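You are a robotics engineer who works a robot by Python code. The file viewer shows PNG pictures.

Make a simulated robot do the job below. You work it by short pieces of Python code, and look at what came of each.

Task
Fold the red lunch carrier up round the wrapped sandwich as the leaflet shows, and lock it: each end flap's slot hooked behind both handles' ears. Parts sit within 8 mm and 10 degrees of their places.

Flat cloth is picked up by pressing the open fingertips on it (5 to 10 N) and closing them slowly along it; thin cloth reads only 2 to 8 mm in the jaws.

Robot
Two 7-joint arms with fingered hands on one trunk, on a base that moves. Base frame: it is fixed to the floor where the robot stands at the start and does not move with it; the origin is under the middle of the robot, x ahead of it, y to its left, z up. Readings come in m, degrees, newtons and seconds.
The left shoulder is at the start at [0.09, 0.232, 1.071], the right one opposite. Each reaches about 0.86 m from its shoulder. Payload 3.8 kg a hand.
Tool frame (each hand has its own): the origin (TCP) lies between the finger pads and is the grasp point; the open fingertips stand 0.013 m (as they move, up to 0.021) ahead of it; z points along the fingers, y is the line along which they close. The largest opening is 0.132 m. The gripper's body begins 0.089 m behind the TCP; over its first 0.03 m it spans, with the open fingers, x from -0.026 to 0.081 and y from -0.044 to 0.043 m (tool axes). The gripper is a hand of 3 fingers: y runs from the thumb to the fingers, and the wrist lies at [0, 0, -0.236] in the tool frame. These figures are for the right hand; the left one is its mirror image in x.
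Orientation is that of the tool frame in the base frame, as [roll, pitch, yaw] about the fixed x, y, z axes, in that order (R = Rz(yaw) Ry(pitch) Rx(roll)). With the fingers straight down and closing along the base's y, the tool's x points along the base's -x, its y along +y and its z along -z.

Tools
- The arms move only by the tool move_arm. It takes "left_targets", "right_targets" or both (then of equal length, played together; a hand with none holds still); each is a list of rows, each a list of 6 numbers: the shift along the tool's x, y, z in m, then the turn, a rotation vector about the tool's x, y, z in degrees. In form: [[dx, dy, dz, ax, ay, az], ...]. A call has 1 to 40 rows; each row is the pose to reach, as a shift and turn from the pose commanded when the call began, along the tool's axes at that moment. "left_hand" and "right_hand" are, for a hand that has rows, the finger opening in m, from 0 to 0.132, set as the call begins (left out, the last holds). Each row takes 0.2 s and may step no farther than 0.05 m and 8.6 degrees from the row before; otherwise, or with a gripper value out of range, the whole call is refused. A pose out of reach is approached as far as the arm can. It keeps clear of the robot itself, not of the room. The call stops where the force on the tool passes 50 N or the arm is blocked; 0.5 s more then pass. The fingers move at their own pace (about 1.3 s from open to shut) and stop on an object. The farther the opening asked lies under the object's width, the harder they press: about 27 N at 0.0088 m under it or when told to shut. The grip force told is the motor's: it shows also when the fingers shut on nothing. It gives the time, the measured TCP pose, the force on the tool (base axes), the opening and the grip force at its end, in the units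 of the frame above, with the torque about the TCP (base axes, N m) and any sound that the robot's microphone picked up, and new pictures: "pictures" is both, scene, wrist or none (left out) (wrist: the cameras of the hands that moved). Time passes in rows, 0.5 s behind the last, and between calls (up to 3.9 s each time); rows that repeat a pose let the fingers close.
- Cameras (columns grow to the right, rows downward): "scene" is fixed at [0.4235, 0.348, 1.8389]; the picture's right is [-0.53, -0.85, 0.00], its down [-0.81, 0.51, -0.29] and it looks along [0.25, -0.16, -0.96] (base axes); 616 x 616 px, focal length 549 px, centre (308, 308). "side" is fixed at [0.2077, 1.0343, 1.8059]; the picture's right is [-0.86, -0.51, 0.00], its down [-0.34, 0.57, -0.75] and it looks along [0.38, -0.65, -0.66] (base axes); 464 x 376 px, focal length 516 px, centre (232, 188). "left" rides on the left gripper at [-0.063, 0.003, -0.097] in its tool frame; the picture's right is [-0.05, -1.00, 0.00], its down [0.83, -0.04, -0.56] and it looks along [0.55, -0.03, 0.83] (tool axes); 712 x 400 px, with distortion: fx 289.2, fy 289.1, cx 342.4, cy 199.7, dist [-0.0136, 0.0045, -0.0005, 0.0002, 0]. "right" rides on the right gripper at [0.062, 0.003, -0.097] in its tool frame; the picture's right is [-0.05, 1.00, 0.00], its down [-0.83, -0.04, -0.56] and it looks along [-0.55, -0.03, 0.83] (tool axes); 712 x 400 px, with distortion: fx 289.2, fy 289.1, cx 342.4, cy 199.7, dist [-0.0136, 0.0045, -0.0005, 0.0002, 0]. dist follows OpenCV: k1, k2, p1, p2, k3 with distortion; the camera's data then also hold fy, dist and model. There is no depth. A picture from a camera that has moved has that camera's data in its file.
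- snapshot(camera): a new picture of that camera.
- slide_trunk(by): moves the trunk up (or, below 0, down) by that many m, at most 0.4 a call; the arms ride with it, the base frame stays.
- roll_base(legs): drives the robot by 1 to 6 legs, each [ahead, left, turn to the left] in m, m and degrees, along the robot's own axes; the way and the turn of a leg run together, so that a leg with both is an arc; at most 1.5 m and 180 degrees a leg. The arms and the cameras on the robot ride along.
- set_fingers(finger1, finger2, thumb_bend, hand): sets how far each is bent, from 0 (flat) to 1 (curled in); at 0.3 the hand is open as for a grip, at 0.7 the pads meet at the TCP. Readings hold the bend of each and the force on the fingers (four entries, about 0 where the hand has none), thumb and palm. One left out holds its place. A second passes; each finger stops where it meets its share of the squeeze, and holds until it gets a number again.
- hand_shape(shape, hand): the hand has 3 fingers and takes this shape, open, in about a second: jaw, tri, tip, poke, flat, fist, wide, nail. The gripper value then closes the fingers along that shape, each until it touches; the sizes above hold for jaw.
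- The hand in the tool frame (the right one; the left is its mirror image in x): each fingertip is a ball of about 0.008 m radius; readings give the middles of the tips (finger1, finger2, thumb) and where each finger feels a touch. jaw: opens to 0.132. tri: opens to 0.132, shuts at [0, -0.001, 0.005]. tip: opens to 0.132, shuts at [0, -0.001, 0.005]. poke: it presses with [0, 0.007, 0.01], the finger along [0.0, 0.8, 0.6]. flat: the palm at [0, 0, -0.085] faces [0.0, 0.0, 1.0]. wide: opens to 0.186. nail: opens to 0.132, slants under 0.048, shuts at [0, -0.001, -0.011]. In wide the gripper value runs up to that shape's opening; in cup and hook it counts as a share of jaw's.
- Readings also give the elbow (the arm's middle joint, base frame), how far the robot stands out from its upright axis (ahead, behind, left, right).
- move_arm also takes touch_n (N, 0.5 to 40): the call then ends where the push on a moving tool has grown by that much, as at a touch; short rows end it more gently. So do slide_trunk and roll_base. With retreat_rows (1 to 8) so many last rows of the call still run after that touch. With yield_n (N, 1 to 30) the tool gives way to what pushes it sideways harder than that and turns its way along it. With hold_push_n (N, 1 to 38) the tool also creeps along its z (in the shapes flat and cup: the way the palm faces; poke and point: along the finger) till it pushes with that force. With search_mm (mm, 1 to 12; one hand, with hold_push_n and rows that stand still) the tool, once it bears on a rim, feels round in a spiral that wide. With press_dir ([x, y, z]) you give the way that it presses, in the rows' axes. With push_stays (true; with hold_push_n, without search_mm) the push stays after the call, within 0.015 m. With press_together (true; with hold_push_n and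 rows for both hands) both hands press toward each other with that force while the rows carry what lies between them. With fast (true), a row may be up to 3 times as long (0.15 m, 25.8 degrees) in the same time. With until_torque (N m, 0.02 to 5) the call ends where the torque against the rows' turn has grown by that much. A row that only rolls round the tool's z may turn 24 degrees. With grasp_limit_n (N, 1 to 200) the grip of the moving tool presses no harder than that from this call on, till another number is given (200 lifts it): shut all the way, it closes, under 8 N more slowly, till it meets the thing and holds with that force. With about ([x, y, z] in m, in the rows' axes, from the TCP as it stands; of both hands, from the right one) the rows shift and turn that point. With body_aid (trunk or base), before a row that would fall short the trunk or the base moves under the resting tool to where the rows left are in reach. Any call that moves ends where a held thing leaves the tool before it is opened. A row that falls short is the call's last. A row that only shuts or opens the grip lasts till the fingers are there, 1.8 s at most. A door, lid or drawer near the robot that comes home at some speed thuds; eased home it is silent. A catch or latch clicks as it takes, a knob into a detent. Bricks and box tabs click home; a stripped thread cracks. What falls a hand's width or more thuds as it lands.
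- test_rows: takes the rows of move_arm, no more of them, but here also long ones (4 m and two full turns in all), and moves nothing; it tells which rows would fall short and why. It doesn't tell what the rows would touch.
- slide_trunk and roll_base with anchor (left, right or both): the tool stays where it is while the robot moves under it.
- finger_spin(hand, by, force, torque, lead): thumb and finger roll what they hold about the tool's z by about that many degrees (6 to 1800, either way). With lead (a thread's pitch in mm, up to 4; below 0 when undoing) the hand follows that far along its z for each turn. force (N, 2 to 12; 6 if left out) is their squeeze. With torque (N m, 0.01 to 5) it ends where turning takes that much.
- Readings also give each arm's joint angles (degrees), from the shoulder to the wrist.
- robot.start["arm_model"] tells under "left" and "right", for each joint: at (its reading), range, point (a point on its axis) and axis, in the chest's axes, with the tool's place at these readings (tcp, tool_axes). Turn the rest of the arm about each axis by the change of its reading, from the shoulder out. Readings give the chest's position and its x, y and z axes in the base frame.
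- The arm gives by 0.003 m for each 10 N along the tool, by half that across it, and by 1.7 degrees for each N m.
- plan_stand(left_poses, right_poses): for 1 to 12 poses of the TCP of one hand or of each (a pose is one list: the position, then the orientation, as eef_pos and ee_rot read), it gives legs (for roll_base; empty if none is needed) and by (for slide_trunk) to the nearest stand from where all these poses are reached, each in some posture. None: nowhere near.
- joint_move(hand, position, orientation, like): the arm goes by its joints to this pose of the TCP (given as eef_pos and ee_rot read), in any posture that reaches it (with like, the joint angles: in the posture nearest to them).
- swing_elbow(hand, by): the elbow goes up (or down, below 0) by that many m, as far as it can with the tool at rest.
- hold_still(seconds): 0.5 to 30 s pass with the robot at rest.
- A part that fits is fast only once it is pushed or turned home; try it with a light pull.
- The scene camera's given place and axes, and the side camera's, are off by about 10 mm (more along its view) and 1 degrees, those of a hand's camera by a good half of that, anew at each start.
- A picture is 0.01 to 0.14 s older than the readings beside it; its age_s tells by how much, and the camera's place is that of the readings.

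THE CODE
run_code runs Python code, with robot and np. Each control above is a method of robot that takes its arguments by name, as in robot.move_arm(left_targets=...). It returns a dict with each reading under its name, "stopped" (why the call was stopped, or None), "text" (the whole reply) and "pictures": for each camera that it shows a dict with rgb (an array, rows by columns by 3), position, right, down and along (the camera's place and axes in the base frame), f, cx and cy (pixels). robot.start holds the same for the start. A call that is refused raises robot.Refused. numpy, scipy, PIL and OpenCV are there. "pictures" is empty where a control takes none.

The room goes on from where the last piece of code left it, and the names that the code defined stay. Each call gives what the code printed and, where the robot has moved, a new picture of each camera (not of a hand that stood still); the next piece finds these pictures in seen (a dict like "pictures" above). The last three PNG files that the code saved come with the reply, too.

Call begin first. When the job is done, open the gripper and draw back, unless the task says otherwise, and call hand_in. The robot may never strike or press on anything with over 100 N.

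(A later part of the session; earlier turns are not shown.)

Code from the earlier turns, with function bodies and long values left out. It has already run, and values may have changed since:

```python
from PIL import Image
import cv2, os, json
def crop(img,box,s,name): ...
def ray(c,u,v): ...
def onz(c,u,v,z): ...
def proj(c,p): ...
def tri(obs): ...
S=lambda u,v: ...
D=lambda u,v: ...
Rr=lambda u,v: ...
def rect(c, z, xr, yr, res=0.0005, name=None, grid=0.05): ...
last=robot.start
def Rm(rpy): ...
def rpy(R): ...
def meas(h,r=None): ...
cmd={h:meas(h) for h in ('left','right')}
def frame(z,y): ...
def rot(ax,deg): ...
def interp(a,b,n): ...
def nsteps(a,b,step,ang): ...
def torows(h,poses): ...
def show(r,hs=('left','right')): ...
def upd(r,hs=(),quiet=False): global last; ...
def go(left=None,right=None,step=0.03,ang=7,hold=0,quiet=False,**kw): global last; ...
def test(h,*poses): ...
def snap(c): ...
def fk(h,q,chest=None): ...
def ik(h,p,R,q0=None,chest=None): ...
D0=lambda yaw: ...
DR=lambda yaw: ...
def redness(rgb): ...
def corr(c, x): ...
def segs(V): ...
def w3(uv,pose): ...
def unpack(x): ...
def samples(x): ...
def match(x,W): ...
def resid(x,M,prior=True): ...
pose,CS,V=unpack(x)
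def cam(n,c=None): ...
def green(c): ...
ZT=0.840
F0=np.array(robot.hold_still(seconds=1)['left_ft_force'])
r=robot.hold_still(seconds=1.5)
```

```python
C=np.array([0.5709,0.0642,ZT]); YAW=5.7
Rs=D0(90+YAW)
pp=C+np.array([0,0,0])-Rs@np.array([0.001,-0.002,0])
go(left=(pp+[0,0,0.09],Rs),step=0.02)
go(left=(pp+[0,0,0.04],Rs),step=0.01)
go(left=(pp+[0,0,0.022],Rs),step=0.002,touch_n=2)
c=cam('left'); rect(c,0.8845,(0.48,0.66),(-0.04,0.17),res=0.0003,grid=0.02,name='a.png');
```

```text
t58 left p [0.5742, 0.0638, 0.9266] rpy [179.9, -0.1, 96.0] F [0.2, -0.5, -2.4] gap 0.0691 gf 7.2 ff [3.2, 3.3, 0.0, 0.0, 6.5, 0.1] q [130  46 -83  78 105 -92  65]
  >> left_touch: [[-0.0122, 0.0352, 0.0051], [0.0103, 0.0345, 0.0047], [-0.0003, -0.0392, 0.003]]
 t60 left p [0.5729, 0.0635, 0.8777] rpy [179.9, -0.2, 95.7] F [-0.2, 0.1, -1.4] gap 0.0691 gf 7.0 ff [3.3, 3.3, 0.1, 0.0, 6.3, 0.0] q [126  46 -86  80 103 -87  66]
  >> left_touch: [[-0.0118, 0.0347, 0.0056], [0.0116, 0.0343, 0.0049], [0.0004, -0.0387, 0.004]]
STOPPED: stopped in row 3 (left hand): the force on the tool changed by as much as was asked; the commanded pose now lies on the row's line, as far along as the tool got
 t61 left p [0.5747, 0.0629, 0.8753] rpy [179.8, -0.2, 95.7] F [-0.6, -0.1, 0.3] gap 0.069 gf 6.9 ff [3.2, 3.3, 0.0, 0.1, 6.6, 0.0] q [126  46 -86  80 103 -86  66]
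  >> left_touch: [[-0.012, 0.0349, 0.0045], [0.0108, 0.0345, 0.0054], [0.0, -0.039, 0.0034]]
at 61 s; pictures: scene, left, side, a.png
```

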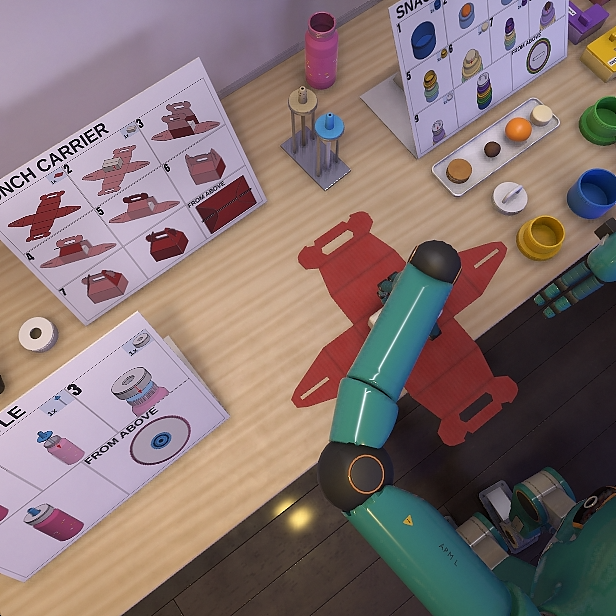

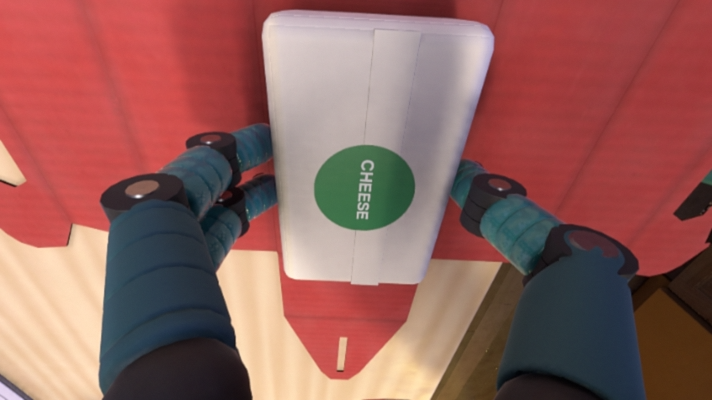

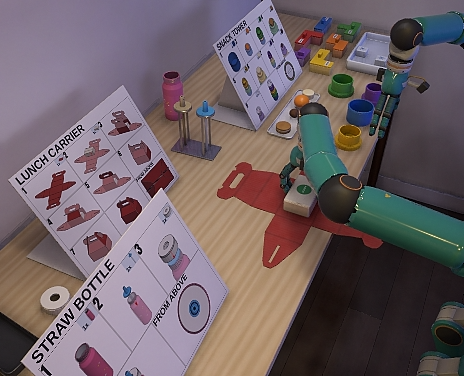

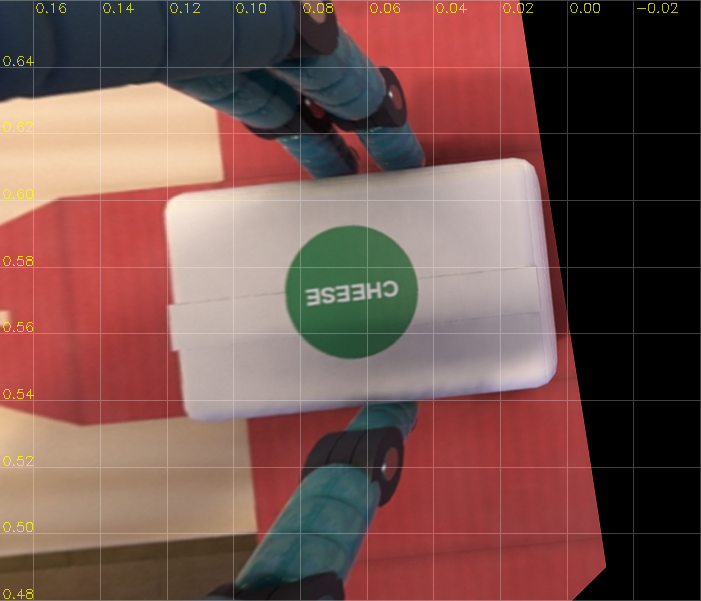

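```python
p,R=cmd['left']
go(left=(np.r_[pp[:2]-[0.0005,0],p[2]-0.002],Rs),hold=4)
go(left=(np.r_[pp[:2]-[0.0005,0],p[2]-0.003],Rs),hold=4)
```

```text
t62 left p [0.5732, 0.0642, 0.875] rpy [179.9, 0.3, 95.7] F [2.1, 1.4, 3.3] gap 0.069 gf 6.7 ff [3.8, 3.9, 0.0, 0.1, 6.3, 0.0] q [126  47 -85  81 103 -86  66]
  >> left_touch: [[-0.0126, 0.0346, 0.0051], [0.0111, 0.0355, 0.0048], [0.0006, -0.0387, 0.0041]]
 t63 left p [0.5732, 0.0641, 0.8747] rpy [179.9, 0.3, 95.7] F [0.8, 0.7, 4.0] gap 0.0692 gf 6.9 ff [3.7, 3.9, 0.1, 0.0, 6.6, 0.0] q [126  47 -85  81 103 -86  66]
  >> left_touch: [[-0.0127, 0.0348, 0.005], [0.0112, 0.0349, 0.0045], [0.0002, -0.0395, 0.0043]]
at 63 s; pictures: scene, side
```

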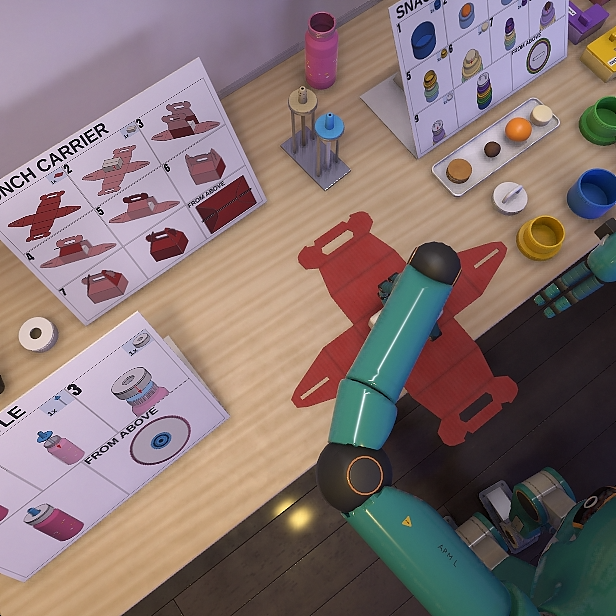

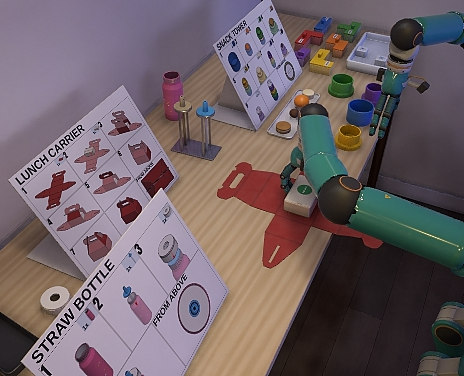

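```python
p,R=cmd['left']
go(left=(p+[0,0,0.001],R),left_hand=0.095,hold=5)
go(left=(p+[0,0,0.10],R),step=0.015)
c1=cam('left')
go(left=([0.52,0.28,1.0],D0(40)))
r=robot.hand_shape(shape='nail',hand='left');upd(r);print(r['left_fingertips'])
cs_=cam('scene')
a=rect(c1,0.884,(0.48,0.66),(-0.04,0.17),res=0.0003,grid=0.02);b=rect(cs_,0.884,(0.48,0.66),(-0.04,0.17),res=0.0003,grid=0.02)
Image.fromarray(np.hstack([a,b])).save('a.png')
ims=[]
for g in (0.06,0.045,0.03,0.02,0.01,0.0):
    r=go(left=cmd['left'],left_hand=g,hold=5,quiet=True);print(g,r['left_finger_gap'],r['left_fingertips'],r['left_bend']); ims.append(snap('left')['rgb'])
Image.fromarray(np.vstack([np.hstack(ims[i:i+2]) for i in (0,2,4)])).save('b.png')
```

```text
t64 left p [0.5717, 0.0632, 0.8747] rpy [-180.0, 0.2, 95.8] F [0.0, -0.6, -0.4] gap 0.0912 gf 0.1 ff [0.0, 0.0, 0.0, 0.0, 0.0, 0.1] q [126  47 -85  81 103 -86  66]
 t66 left p [0.5725, 0.0642, 0.9734] rpy [-180.0, 0.2, 95.8] F [0.8, -0.5, 0.5] gap 0.0912 gf 0.1 ff [0.0, 0.0, 0.0, 0.0, 0.0, 0.0] q [135  47 -82  75 109 -96  63]
 t68 left p [0.5176, 0.2793, 1.0007] rpy [179.7, 0.2, 40.1] F [-0.2, 0.0, -0.7] gap 0.0912 gf 0.1 ff [0.1, 0.0, 0.0, 0.0, 0.0, 0.1] q [ 127   81  -74   95  109 -103   -4]
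 t69 left p [0.518, 0.2789, 1.0008] rpy [179.6, 0.2, 40.3] F [0.0, 1.4, -0.4] gap 0.1287 gf 0.0 ff [0.0, 0.0, 0.1, 0.0, 0.0, 0.0] q [ 127   81  -74   95  109 -103   -4]
 t69 right p [0.4511, -0.1505, 1.0283] rpy [179.9, 0.0, -179.9] F [0.3, 0.8, 0.8] gap 0.1317 gf 0.1 ff [0.0, 0.0, 0.0, 0.1, 0.0, 0.1] q [ 137   70  -75  106  117 -101  -20]
[[-0.0122, 0.0738, 0.005], [0.012, 0.0742, 0.0057], [-0.0002, -0.0749, 0.0037]]
0.06 0.06 [[-0.0115, 0.0376, -0.0033], [0.0111, 0.0376, -0.0032], [-0.0001, -0.0389, -0.0045]] [0.53, 0.54, 0.42]
0.045 0.0433 [[-0.0121, 0.0301, -0.0111], [0.0123, 0.0293, -0.0112], [-0.0001, -0.0326, -0.0122]] [0.6, 0.6, 0.42]
0.03 0.0296 [[-0.0118, 0.0224, -0.0109], [0.0131, 0.0229, -0.0098], [-0.0005, -0.0241, -0.0115]] [0.66, 0.66, 0.5]
0.02 0.0199 [[-0.0119, 0.0184, -0.0094], [0.0113, 0.0178, -0.0097], [-0.0001, -0.0202, -0.0119]] [0.69, 0.69, 0.53]
0.01 0.0112 [[-0.0121, 0.0132, -0.0114], [0.0119, 0.0133, -0.0108], [0.0002, -0.0153, -0.012]] [0.72, 0.72, 0.57]
0.0 0.0002 [[-0.0127, 0.003, -0.0122], [0.0114, 0.0034, -0.0122], [-0.0002, -0.0052, -0.0139]] [0.77, 0.76, 0.89]
at 82 s; pictures: scene, left, side, a.png, b.png
```

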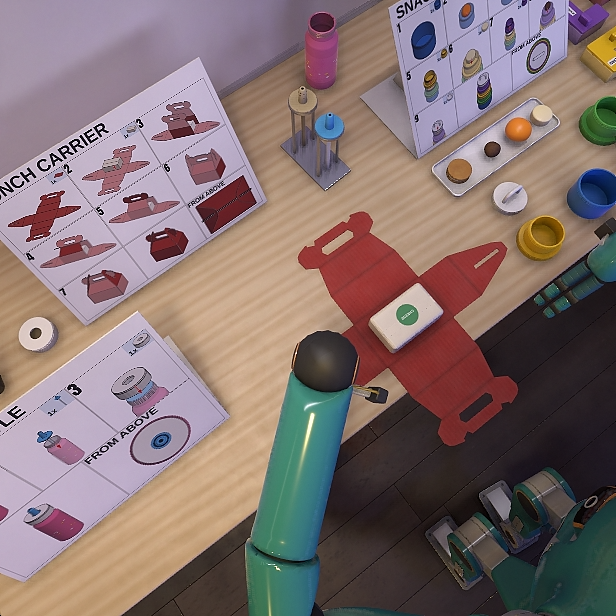

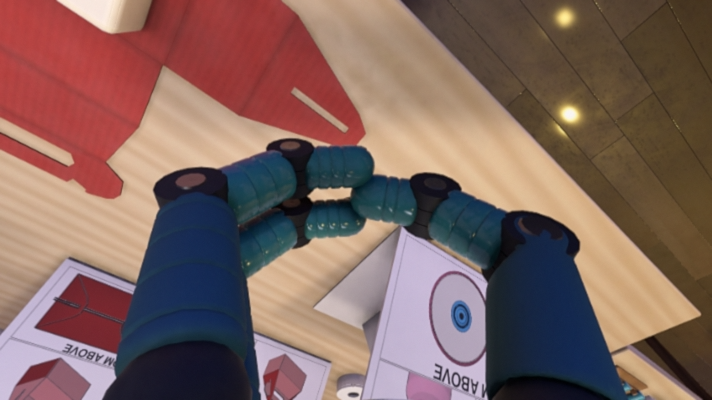

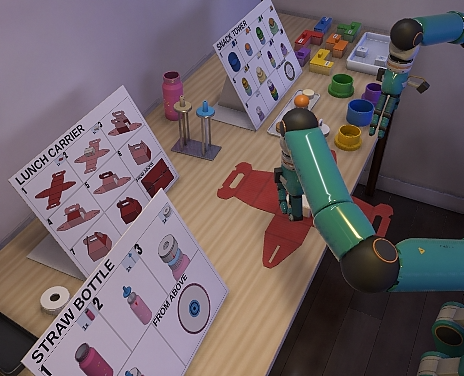

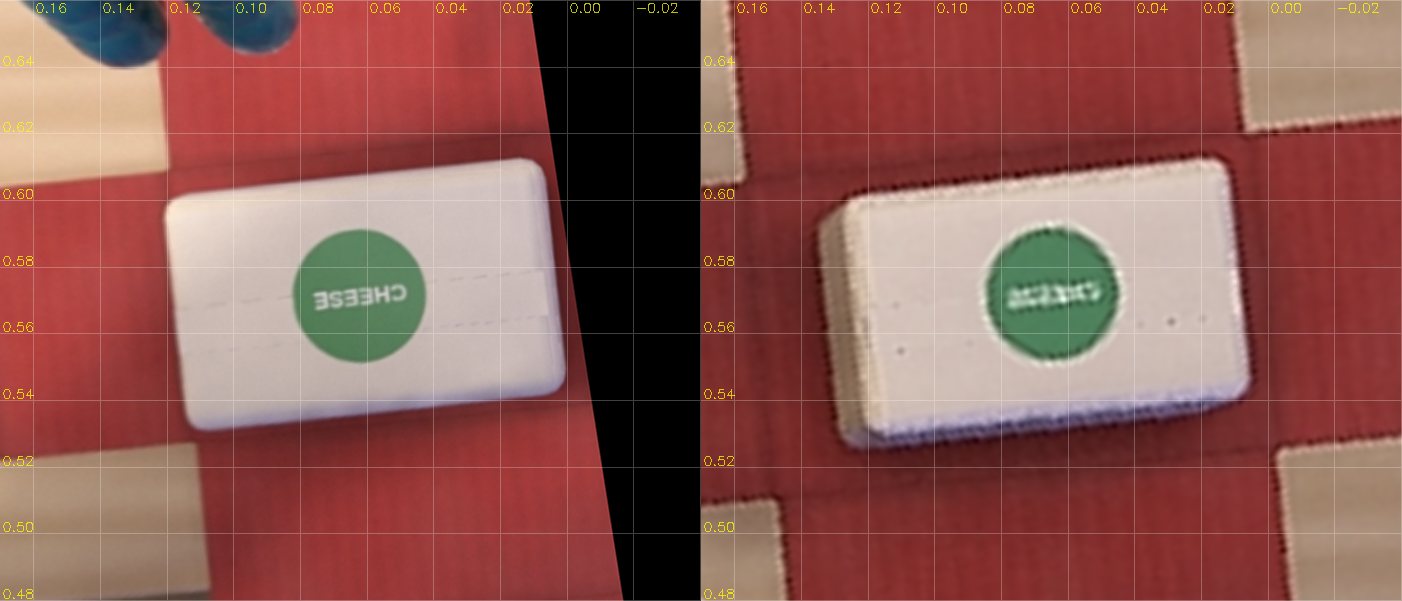

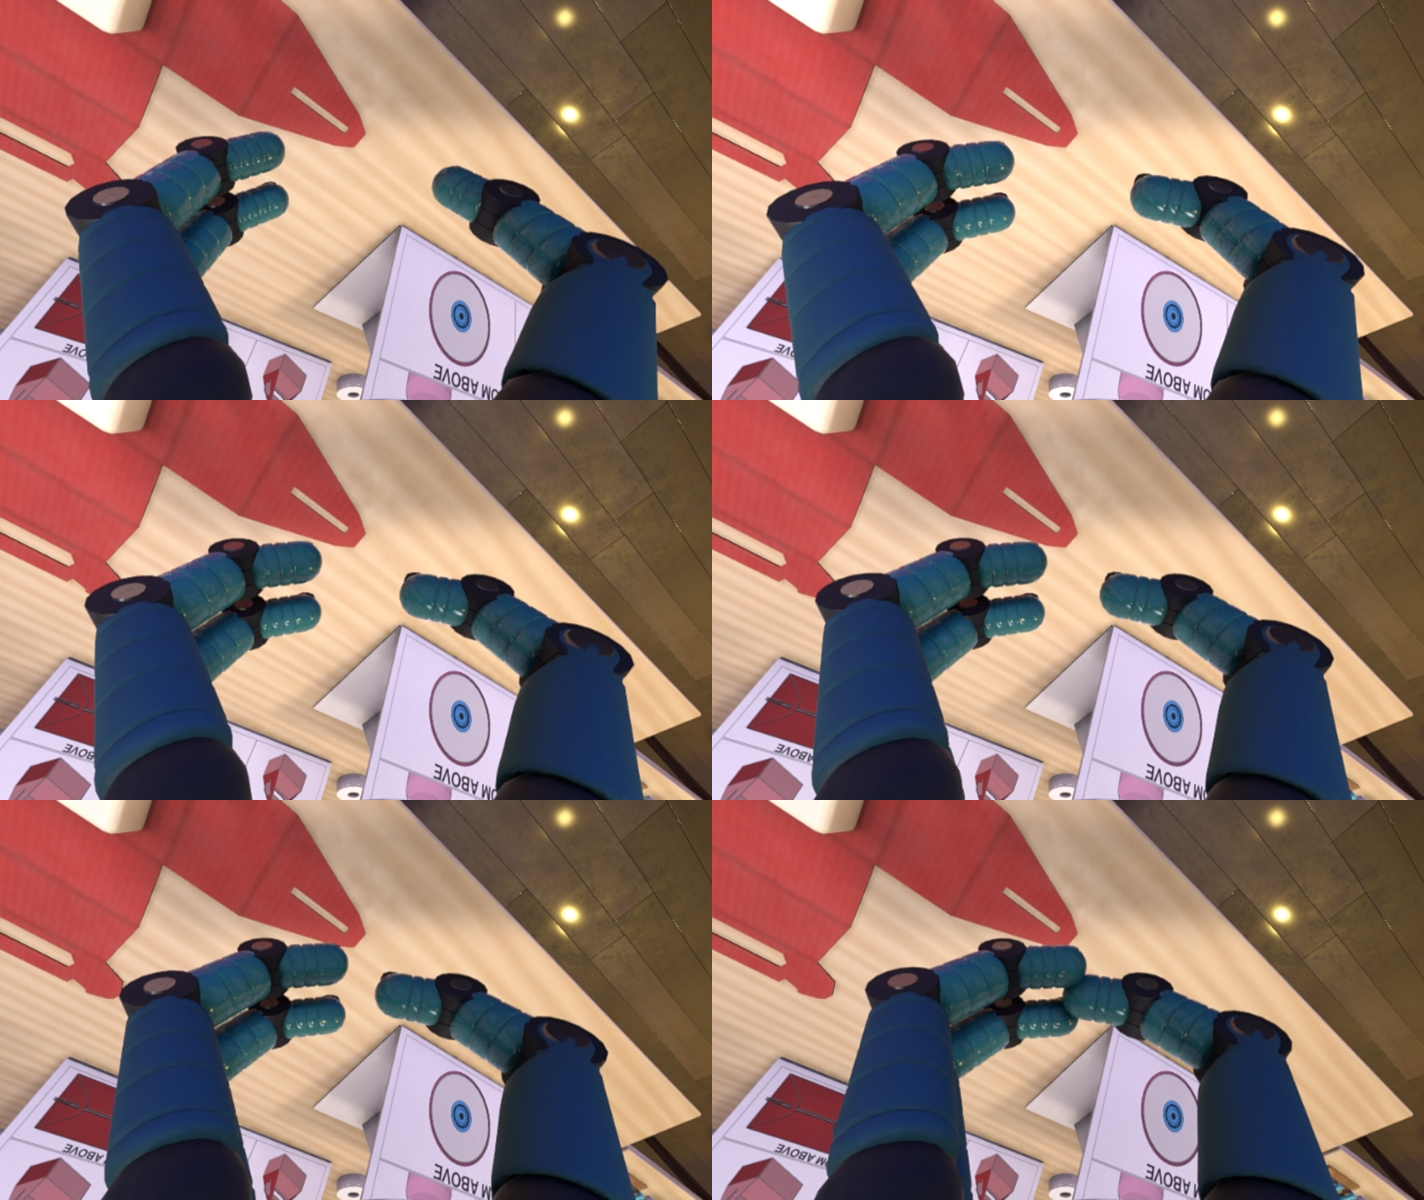

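```python
U1,U2,U3=0.05,0.1197,0.1786; V1,V2=0.0786,0.150
def axes():
    return rot([0,0,1],YAW)
def W(u,v,z): return C+axes()@np.array([u,v,z])
def toC(p): return axes().T@(np.array(p)-C)
def chain(s,hinges,angs):
    # s: flat distance from the centre -> (out,z)
    s=np.asarray(s,float); o=np.minimum(s,hinges[0]); z=np.zeros_like(s)+0.001; a=0
    for i,h in enumerate(hinges):
        a=np.radians(angs[i]); L=np.clip(s-h,0,(hinges[i+1]-h) if i+1<len(hinges) else 9)
        o=o+L*np.cos(a); z=z+L*np.sin(a)
    return o,z
def model(st):
    """st: absolute panel angles from flat: n,f (3 each), l,r (2 each)"""
    out=[]
    Vv=V.copy(); Vv[8,0]=U3;Vv[9,0]=U2;Vv[10]=(U1,V1);Vv[11]=(U1,V2)
    side=[(Vv[0,0],0)]+[tuple(v) for v in Vv[:11]]; hole=[(Vv[14,0],0)]+[tuple(v) for v in Vv[14:17]]+[(Vv[16,0],0)]
    end=[tuple(v) for v in Vv[10:14]]+[(0,Vv[13,1])]; sl=[(0,Vv[17,1]),tuple(Vv[17]),tuple(Vv[18]),(0,Vv[18,1])]
    for k,su in (('f',1),('n',-1)):
        for sv in (1,-1):
            for L in (side,hole,[(U1,0),(U1,V1)],[(U2,0),tuple(Vv[9])],[(U3,0),tuple(Vv[8])]):
                L=np.array(L); o,z=chain(L[:,0],[U1,U2,U3],st[k]); out.append((k,np.stack([su*o,sv*L[:,1],z],1)))
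    for k,sv in (('l',1),('r',-1)):
        for su in (1,-1):
            for L in (end,sl,[(0,V1),(U1,V1)],[(0,V2),(U1,V2)]):
                L=np.array(L); o,z=chain(L[:,1],[V1,V2],st[k]); out.append((k,np.stack([su*L[:,0],sv*o,z],1)))
    return out
ST={'n':[0,0,0],'f':[0,0,0],'l':[0,0],'r':[0,0]}
def overlay(c,st=None,s=3,box=None,name=None,lines=True):
    st=st or ST; M=[(k,proj(c,C+L@axes().T),((C+L@axes().T-c['position'])@c['along']).min()) for k,L in model(st)]
    H,Wd=c['rgb'].shape[:2]
    if box is None:
        a=np.vstack([m[1] for m in M]); box=(max(0,int(a[:,0].min()-25)),max(0,int(a[:,1].min()-25)),min(Wd,int(a[:,0].max()+25)),min(H,int(a[:,1].max()+25)))
    im=np.array(Image.fromarray(c['rgb']).crop(box).resize((int((box[2]-box[0])*s),int((box[3]-box[1])*s)),Image.LANCZOS))
    col={'n':(255,255,0),'f':(0,255,255),'l':(0,255,0),'r':(255,255,255)}
    if lines:
        for k,uv,dz in M:
            if dz>0.02: cv2.polylines(im,[np.round((uv-box[:2])*s*16).astype(np.int32)],False,col[k],1,cv2.LINE_AA,4)
    if name: Image.fromarray(im).save(name)
    return im
def hookpose(h,side,th,r,v,tilt,ball=(0,0.030,-0.011),off=0.0095):
    """finger balls under/behind side flap (side=-1 near,+1 far) at angle th"""
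    t=np.radians(th); b=W(side*(U1+r*np.cos(t)+off*np.sin(t)),v,0.001+r*np.sin(t)-off*np.cos(t))
    k=np.radians(tilt); R=axes()@frame([-side*np.sin(k),0,-np.cos(k)],[side,0,0])
    return b-R@np.array(ball),R
path=[hookpose('right',-1,0,0.21,0,22)]
path=[(path[0][0]+[0,0,0.08],path[0][1])]+path+[hookpose('right',-1,th,0.168,0,22*(1-th/120)) for th in range(0,111,15)]
test('right',*path)
q=None
for p,R in path:
    q,e=ik('right',p,R,q);print(p,np.round(q),round(e,2))
```

```text
every row is in reach
right fingertips at the last pose, as now bent (base frame): [[0.514, 0.046, 0.987], [0.511, 0.07, 0.987], [0.661, 0.073, 0.996]]
[0.344  0.0415 0.9125] [139.  35. -79. 129.  89. -88. -60.] 0.0
[0.344  0.0415 0.8325] [131.  30. -88. 131.  76. -86. -55.] 0.0
[0.3858 0.0457 0.8325] [130.  33. -89. 125.  75. -83. -63.] 0.0
[0.389  0.046  0.8748] [133.  36. -83. 123.  84. -84. -69.] 0.0
[0.4034 0.0475 0.9147] [135.  38. -79. 117.  92. -86. -77.] 0.0
[0.4279 0.0499 0.9495] [136.  39. -77. 109.  97. -89. -86.] 0.0
[0.4608 0.0532 0.9767] [137.  38. -75.  98. 101. -92. -95.] 0.0
[0.4999 0.0571 0.9942] [ 137.   35.  -75.   84.  102.  -95. -105.] 0.0
[0.5425 0.0614 1.0009] [ 137.   30.  -76.   68.  103.  -97. -116.] 0.0
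[0.5856 0.0657 0.9962] [ 138.   23.  -77.   48.  102. -100. -129.] 0.0
at 82 s; pictures: scene, side
```

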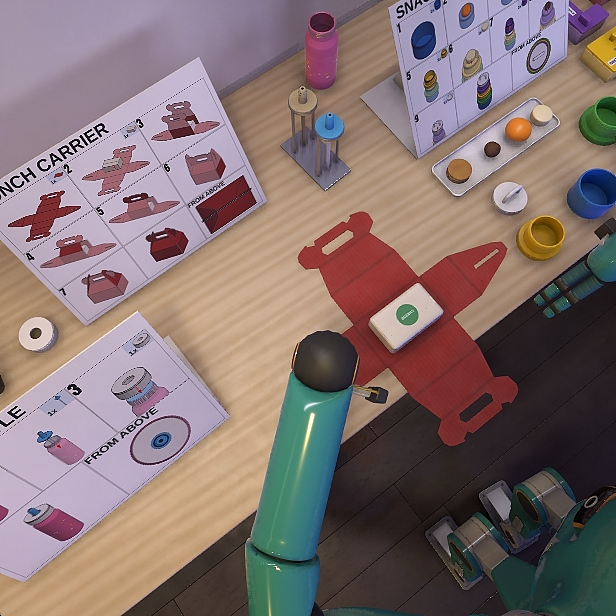

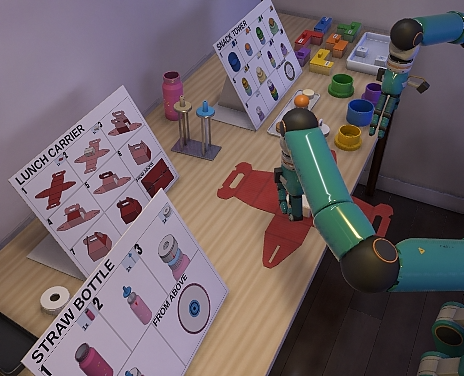

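```python
upd(robot.hand_shape(shape='jaw',hand='left'),quiet=True)
RL=D0(-90+YAW)
go(left=([0.54,0.22,0.96],D0(-20)),left_hand=0.055)
go(left=[(W(0,0.125,0.08),RL),(W(0,0.125,0.025),RL)],step=0.02)
go(left=(W(0,0.125,0.012),RL),step=0.002,touch_n=2.5)
go(left=cmd['left'],hold=5,hold_push_n=4,push_stays=True)
upd(robot.hand_shape(shape='nail',hand='right'),quiet=True)
p,R=hookpose('right',-1,0,0.20,-0.056,22)
go(right=(p+[0,0,0.12],R),right_hand=0.045)
go(right=(p+[0,0,0.03],R),step=0.02)
go(right=(p+[0,0,-0.003],R),step=0.01)
print(last['right_fingertips'])
overlay(cam('right'),s=2,box=(0,0,712,400),name='a.png');
```

```text
t85 left p [0.5395, 0.2211, 0.9613] rpy [179.5, -0.1, -19.7] F [-1.2, 0.5, 0.2] gap 0.0552 gf 0.0 ff [0.0, 0.0, 0.1, 0.0, 0.1, 0.1] q [ 122   72  -72   94  105 -100  -58]
 t88 left p [0.5571, 0.1868, 0.8657] rpy [-180.0, -0.1, -84.2] F [0.3, -0.8, 0.0] gap 0.0553 gf 0.1 ff [0.1, 0.1, 0.0, 0.0, 0.0, 0.0] q [ 112   64  -72   93   96  -92 -120]
STOPPED: stopped in row 7 (left hand): the force on the tool changed by as much as was asked; the commanded pose now lies on the row's line, as far along as the tool got
 t90 left p [0.5584, 0.1887, 0.8571] rpy [-180.0, -0.1, -84.2] F [1.4, 0.0, 0.7] gap 0.0553 gf 0.1 ff [0.4, 0.1, 0.0, 0.0, 0.1, 0.1] q [ 111   64  -72   93   95  -91 -120]
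  >> left_touch: [[-0.013, 0.0368, 0.0141], -, -]
 t92 left p [0.5584, 0.1887, 0.8573] rpy [179.8, -0.2, -84.2] F [0.0, 0.2, 4.6] gap 0.0548 gf 0.0 ff [4.7, 0.0, 0.0, 0.0, 0.0, 0.0] q [ 111   64  -72   93   95  -91 -120]
  >> left_touch: [[-0.0128, 0.0356, 0.0144], -, -]
 t96 right p [0.3601, -0.0127, 0.9513] rpy [-157.6, -0.1, -84.2] F [-0.3, -0.5, -0.3] gap 0.0433 gf 0.0 ff [0.0, 0.0, 0.0, 0.0, 0.0, 0.1] q [136  47 -71 134  94 -93 -68]
  >> left_touch: [[-0.0115, 0.0355, 0.014], -, -]
 t98 right p [0.36, -0.0158, 0.8613] rpy [-157.8, -0.1, -84.3] F [0.1, -0.1, 0.2] gap 0.0433 gf 0.1 ff [0.0, 0.1, 0.1, 0.0, 0.0, 0.1] q [128  43 -81 139  78 -90 -61]
  >> left_touch: [[-0.0115, 0.0361, 0.0148], -, -]
 t99 right p [0.3604, -0.015, 0.8283] rpy [-157.8, -0.1, -84.3] F [-0.5, 0.6, -0.2] gap 0.0433 gf 0.1 ff [0.0, 0.1, 0.0, 0.0, 0.2, 0.0] q [124  41 -85 138  71 -89 -60]
  >> left_touch: [[-0.0119, 0.0348, 0.0155], [0.0112, 0.036, 0.0148], -]
[[0.0111, 0.0303, -0.0107], [-0.012, 0.0306, -0.011], [0.0002, -0.0325, -0.0116]]
at 99 s; pictures: scene, right, left, side, a.png
```

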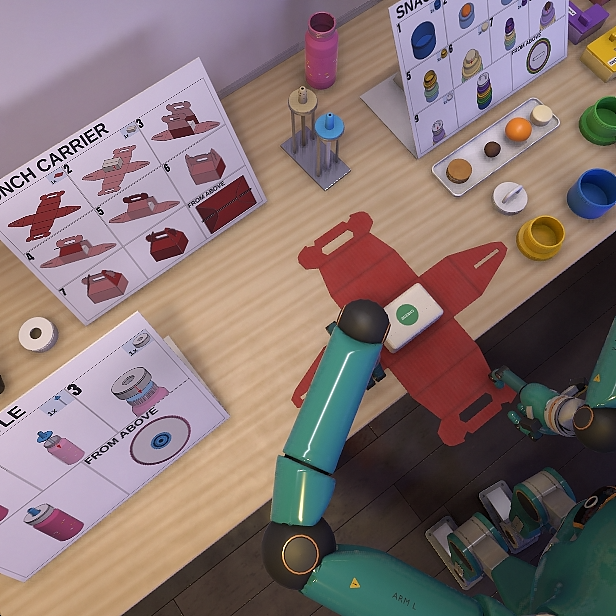

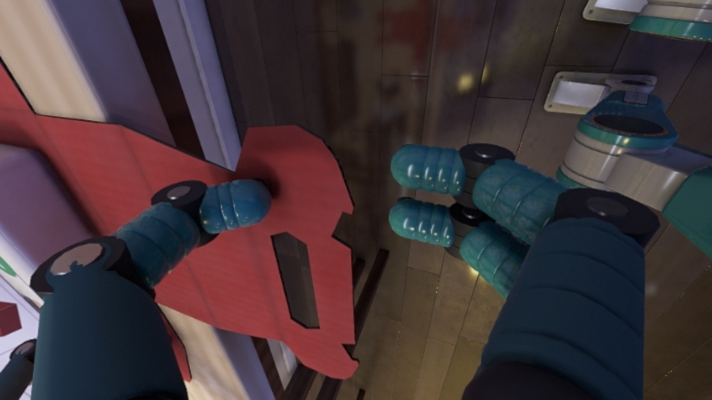

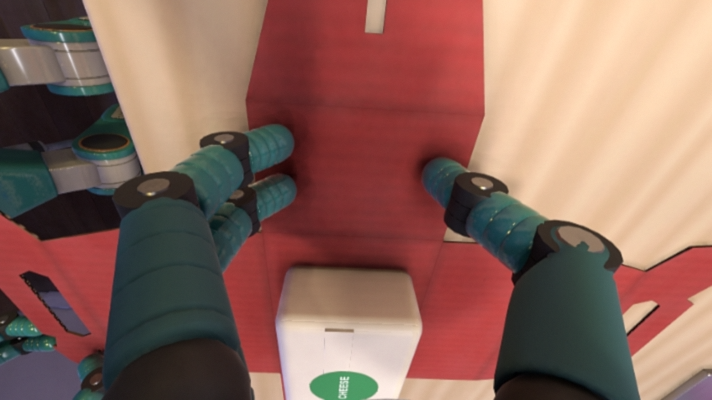

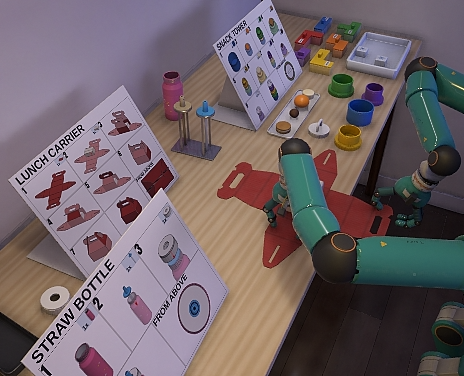

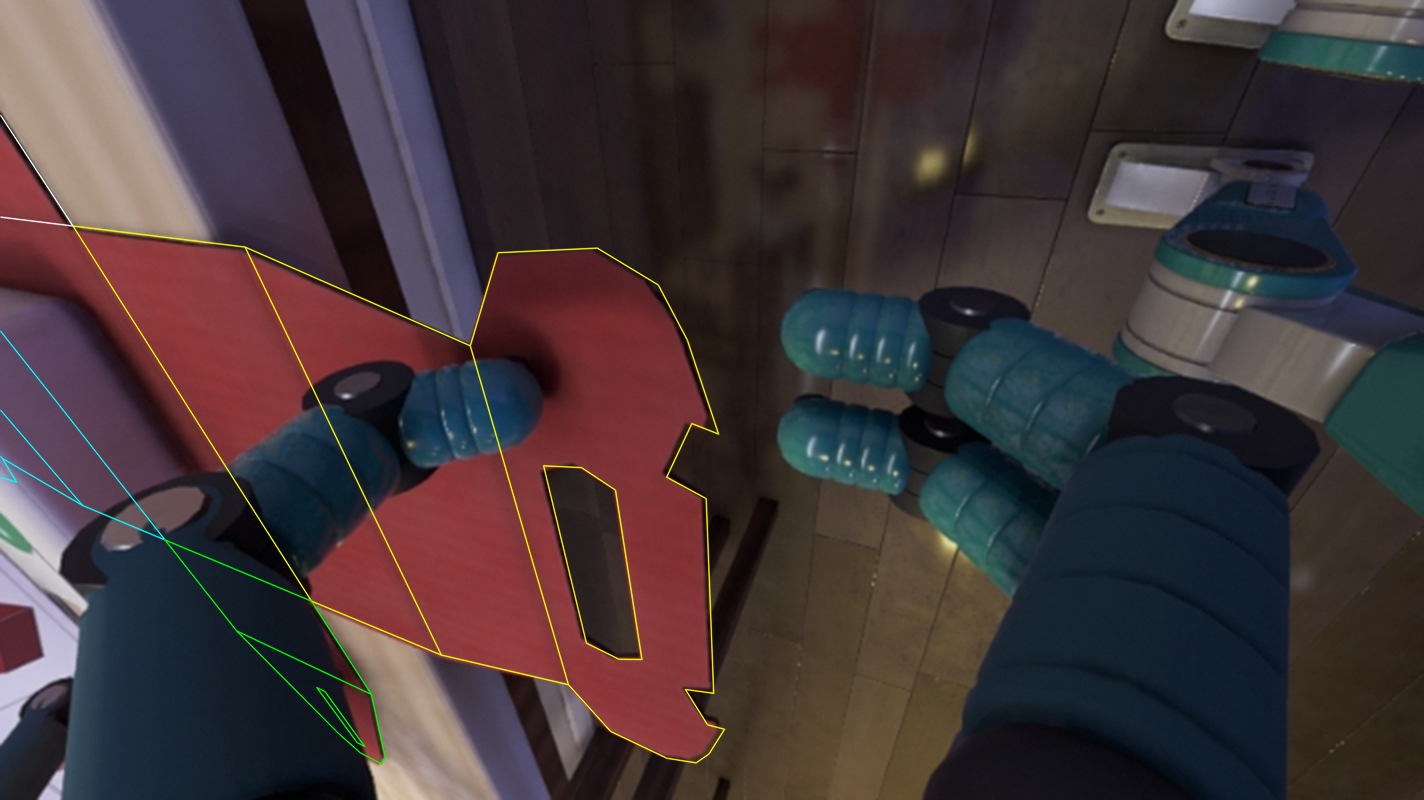

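```python
def both(st=None,cams=('scene','side'),name='a.png',s=4,lines=True):
    ims=[overlay(cam(n),st,s=s,lines=lines) for n in cams]; H=max(i.shape[0] for i in ims)
    Image.fromarray(np.hstack([np.pad(i,((0,H-i.shape[0]),(0,0),(0,0))) for i in ims])).save(name)
def wr(h,st=None,name='b.png',s=2,lines=True,box=(0,0,712,400)): overlay(cam(h),st,s=s,box=box,name=name,lines=lines)
p,R=hookpose('right',-1,0,0.160,-0.056,22)
go(right=(p+[0,0,-0.0015],R),step=0.005)
for th in (5,15,25,35):
    r=go(right=[hookpose('right',-1,t,0.160,-0.056,22*(1-t/120)) for t in (th-5,th)],step=0.007); print(th,r.get('right_touch'))
ST['n']=[35,35,35]
both();wr('right')
```

```text
t101 right p [0.3992, -0.0116, 0.8297] rpy [-157.8, -0.1, -84.3] F [-0.5, 0.0, 0.0] gap 0.0433 gf 0.1 ff [0.1, 0.0, 0.0, 0.0, 0.0, 0.1] q [123  44 -85 132  71 -86 -68]
  >> left_touch: [[-0.0124, 0.0359, 0.0143], [0.0106, 0.0362, 0.0137], -]
 t102 right p [0.3994, -0.0096, 0.8455] rpy [-158.7, 0.0, -84.3] F [-0.1, 1.5, 0.2] gap 0.0436 gf 0.1 ff [0.0, 0.1, 0.0, 0.0, 0.1, 0.0] q [125  45 -83 132  75 -86 -70]
  >> left_touch: [[-0.0122, 0.0365, 0.0148], -, -]
5 None
 t103 right p [0.4033, -0.0101, 0.8729] rpy [-160.4, 0.0, -84.2] F [-0.6, -0.2, -1.0] gap 0.0436 gf 0.1 ff [0.3, 0.2, 0.1, 0.0, 0.1, 0.0] q [127  46 -81 130  81 -86 -73]
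  >> left_touch: [[-0.0122, 0.0363, 0.0142], [0.0112, 0.0368, 0.0143], -]
15 None
 t104 right p [0.4102, -0.0081, 0.8977] rpy [-162.3, 0.0, -84.2] F [0.1, -0.7, -2.2] gap 0.0438 gf 0.0 ff [0.4, 0.3, 0.0, 0.0, 0.1, 0.1] q [129  47 -78 126  86 -87 -78]
  >> left_touch: [[-0.0119, 0.0364, 0.0138], [0.01, 0.0367, 0.0139], -]
  >> right_touch: [[0.0116, 0.0247, -0.0159], [-0.011, 0.0253, -0.0158], -]
25 [[0.0116, 0.0247, -0.0159], [-0.011, 0.0253, -0.0158], None]
 t106 right p [0.4239, -0.0085, 0.9219] rpy [-164.0, 0.2, -84.0] F [0.0, -0.3, 0.1] gap 0.0438 gf 0.1 ff [0.3, 0.4, 0.0, 0.1, 0.0, 0.1] q [130  48 -76 122  91 -88 -83]
  >> left_touch: [[-0.0121, 0.0362, 0.0148], -, -]
  >> right_touch: [-, [-0.0116, 0.0234, -0.0143], -]
35 [None, [-0.0116, 0.0234, -0.0143], None]
at 105 s; pictures: scene, right, side, b.png
```

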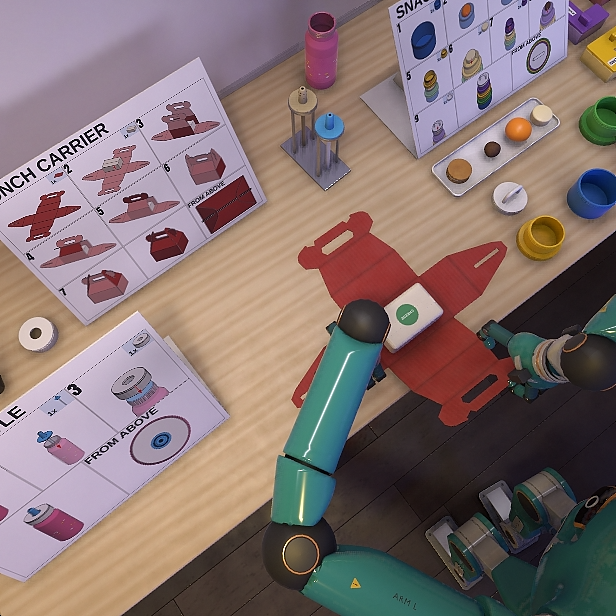

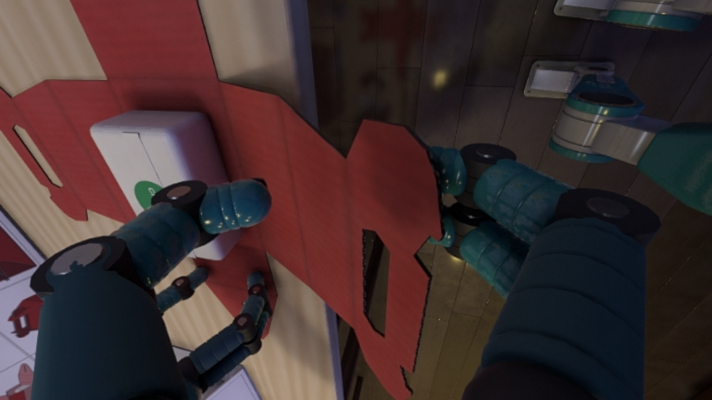

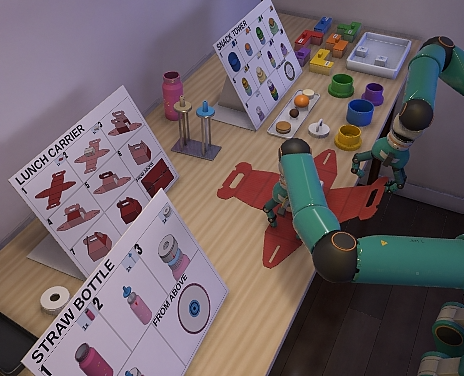

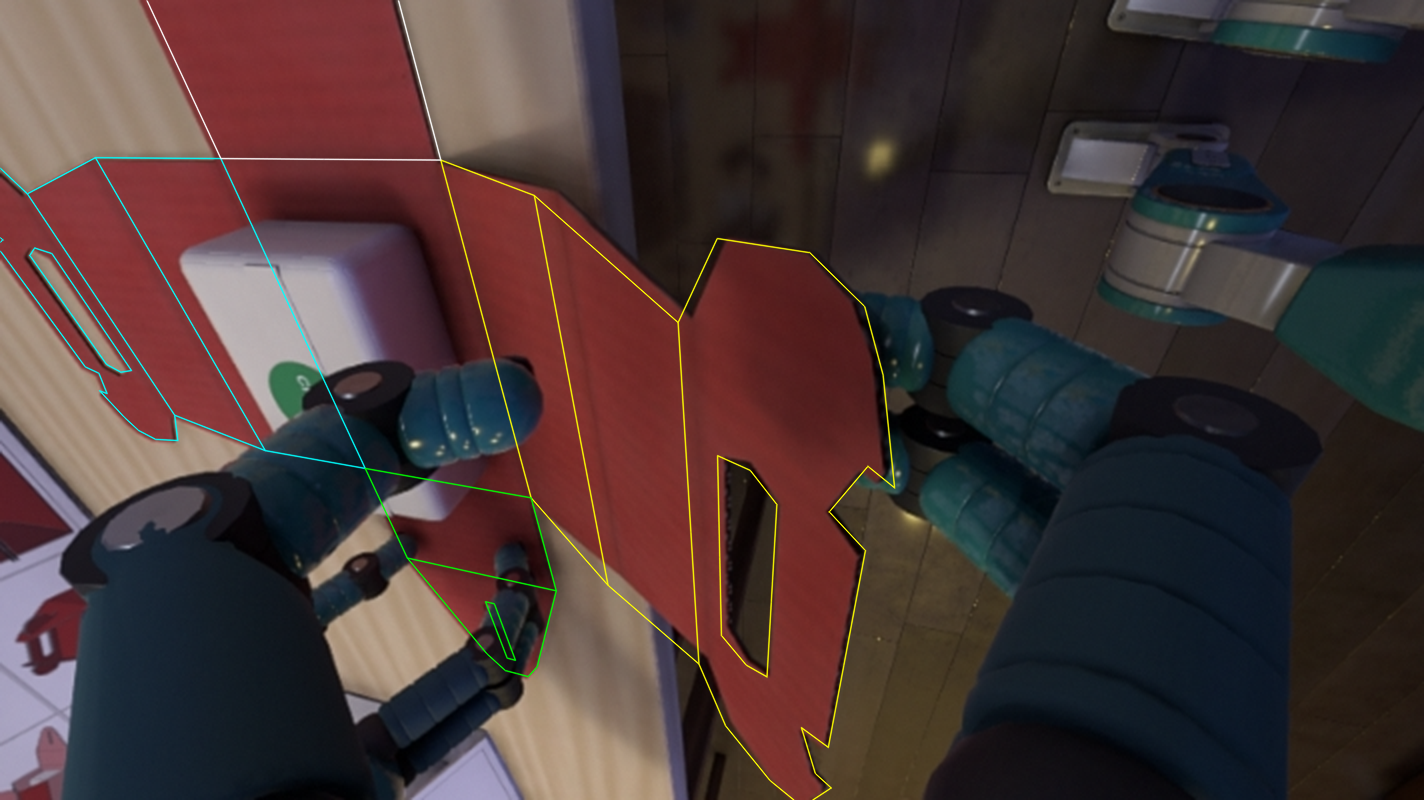

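```python
def show(r,hs=('left','right')):
    if r.get('stopped'): print('STOPPED:',r['stopped'])
    for h in hs:
        print(' t%.0f'%r['time_s'],h,'uvz',toC(r[h+'_eef_pos']),'rpy',r[h+'_ee_rot'],'F',r[h+'_ft_force'],'gap',r[h+'_finger_gap'],'gf',r[h+'_finger_force'],'ff',r[h+'_finger forces'],'q',np.round(r[h+'_joint angles']).astype(int),'touch',r.get(h+'_touch'))
    for l in r['text'].split('\n'):
        if any(w in l.lower() for w in ('sound','click','thud','short','heard','micro')): print('  >>',l)
for th in (55,75,95):
    r=go(right=[hookpose('right',-1,t,0.160-0.006*(t-35)/60,-0.056,22*(1-t/120)) for t in (th-15,th-10,th-5,th)],step=0.007)
ST['n']=[86,100,105]
both();wr('right');wr('left',name='c.png')
```

```text
t108 right uvz [-0.1169 -0.0567  0.1187] rpy [-167.9, 0.0, -84.0] F [-1.0, 0.0, 0.9] gap 0.0434 gf 0.0 ff [0.4, 0.4, 0.0, 0.0, 0.0, 0.0] q [131  48 -73 109  97 -92 -95] touch [[0.0118, 0.0234, -0.0133], [-0.0121, 0.0229, -0.013], None]
 t109 right uvz [-0.0683 -0.057   0.1418] rpy [-171.3, 0.1, -84.1] F [-0.8, -0.1, -0.5] gap 0.044 gf 0.2 ff [0.5, 0.2, 0.0, 0.0, 0.0, 0.0] q [ 133   44  -74   93  100  -95 -107] touch [[0.0118, 0.0231, -0.011], None, None]
 t112 right uvz [-0.0152 -0.0557  0.1465] rpy [-175.3, 0.4, -84.0] F [-0.5, 0.1, -0.4] gap 0.044 gf 0.2 ff [0.2, 0.4, 0.0, 0.1, 0.0, 0.0] q [ 133   38  -74   73  101  -98 -120] touch [None, [-0.0115, 0.0239, -0.0074], None]
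at 111 s; pictures: scene, right, side, a.png, b.png, c.png
```

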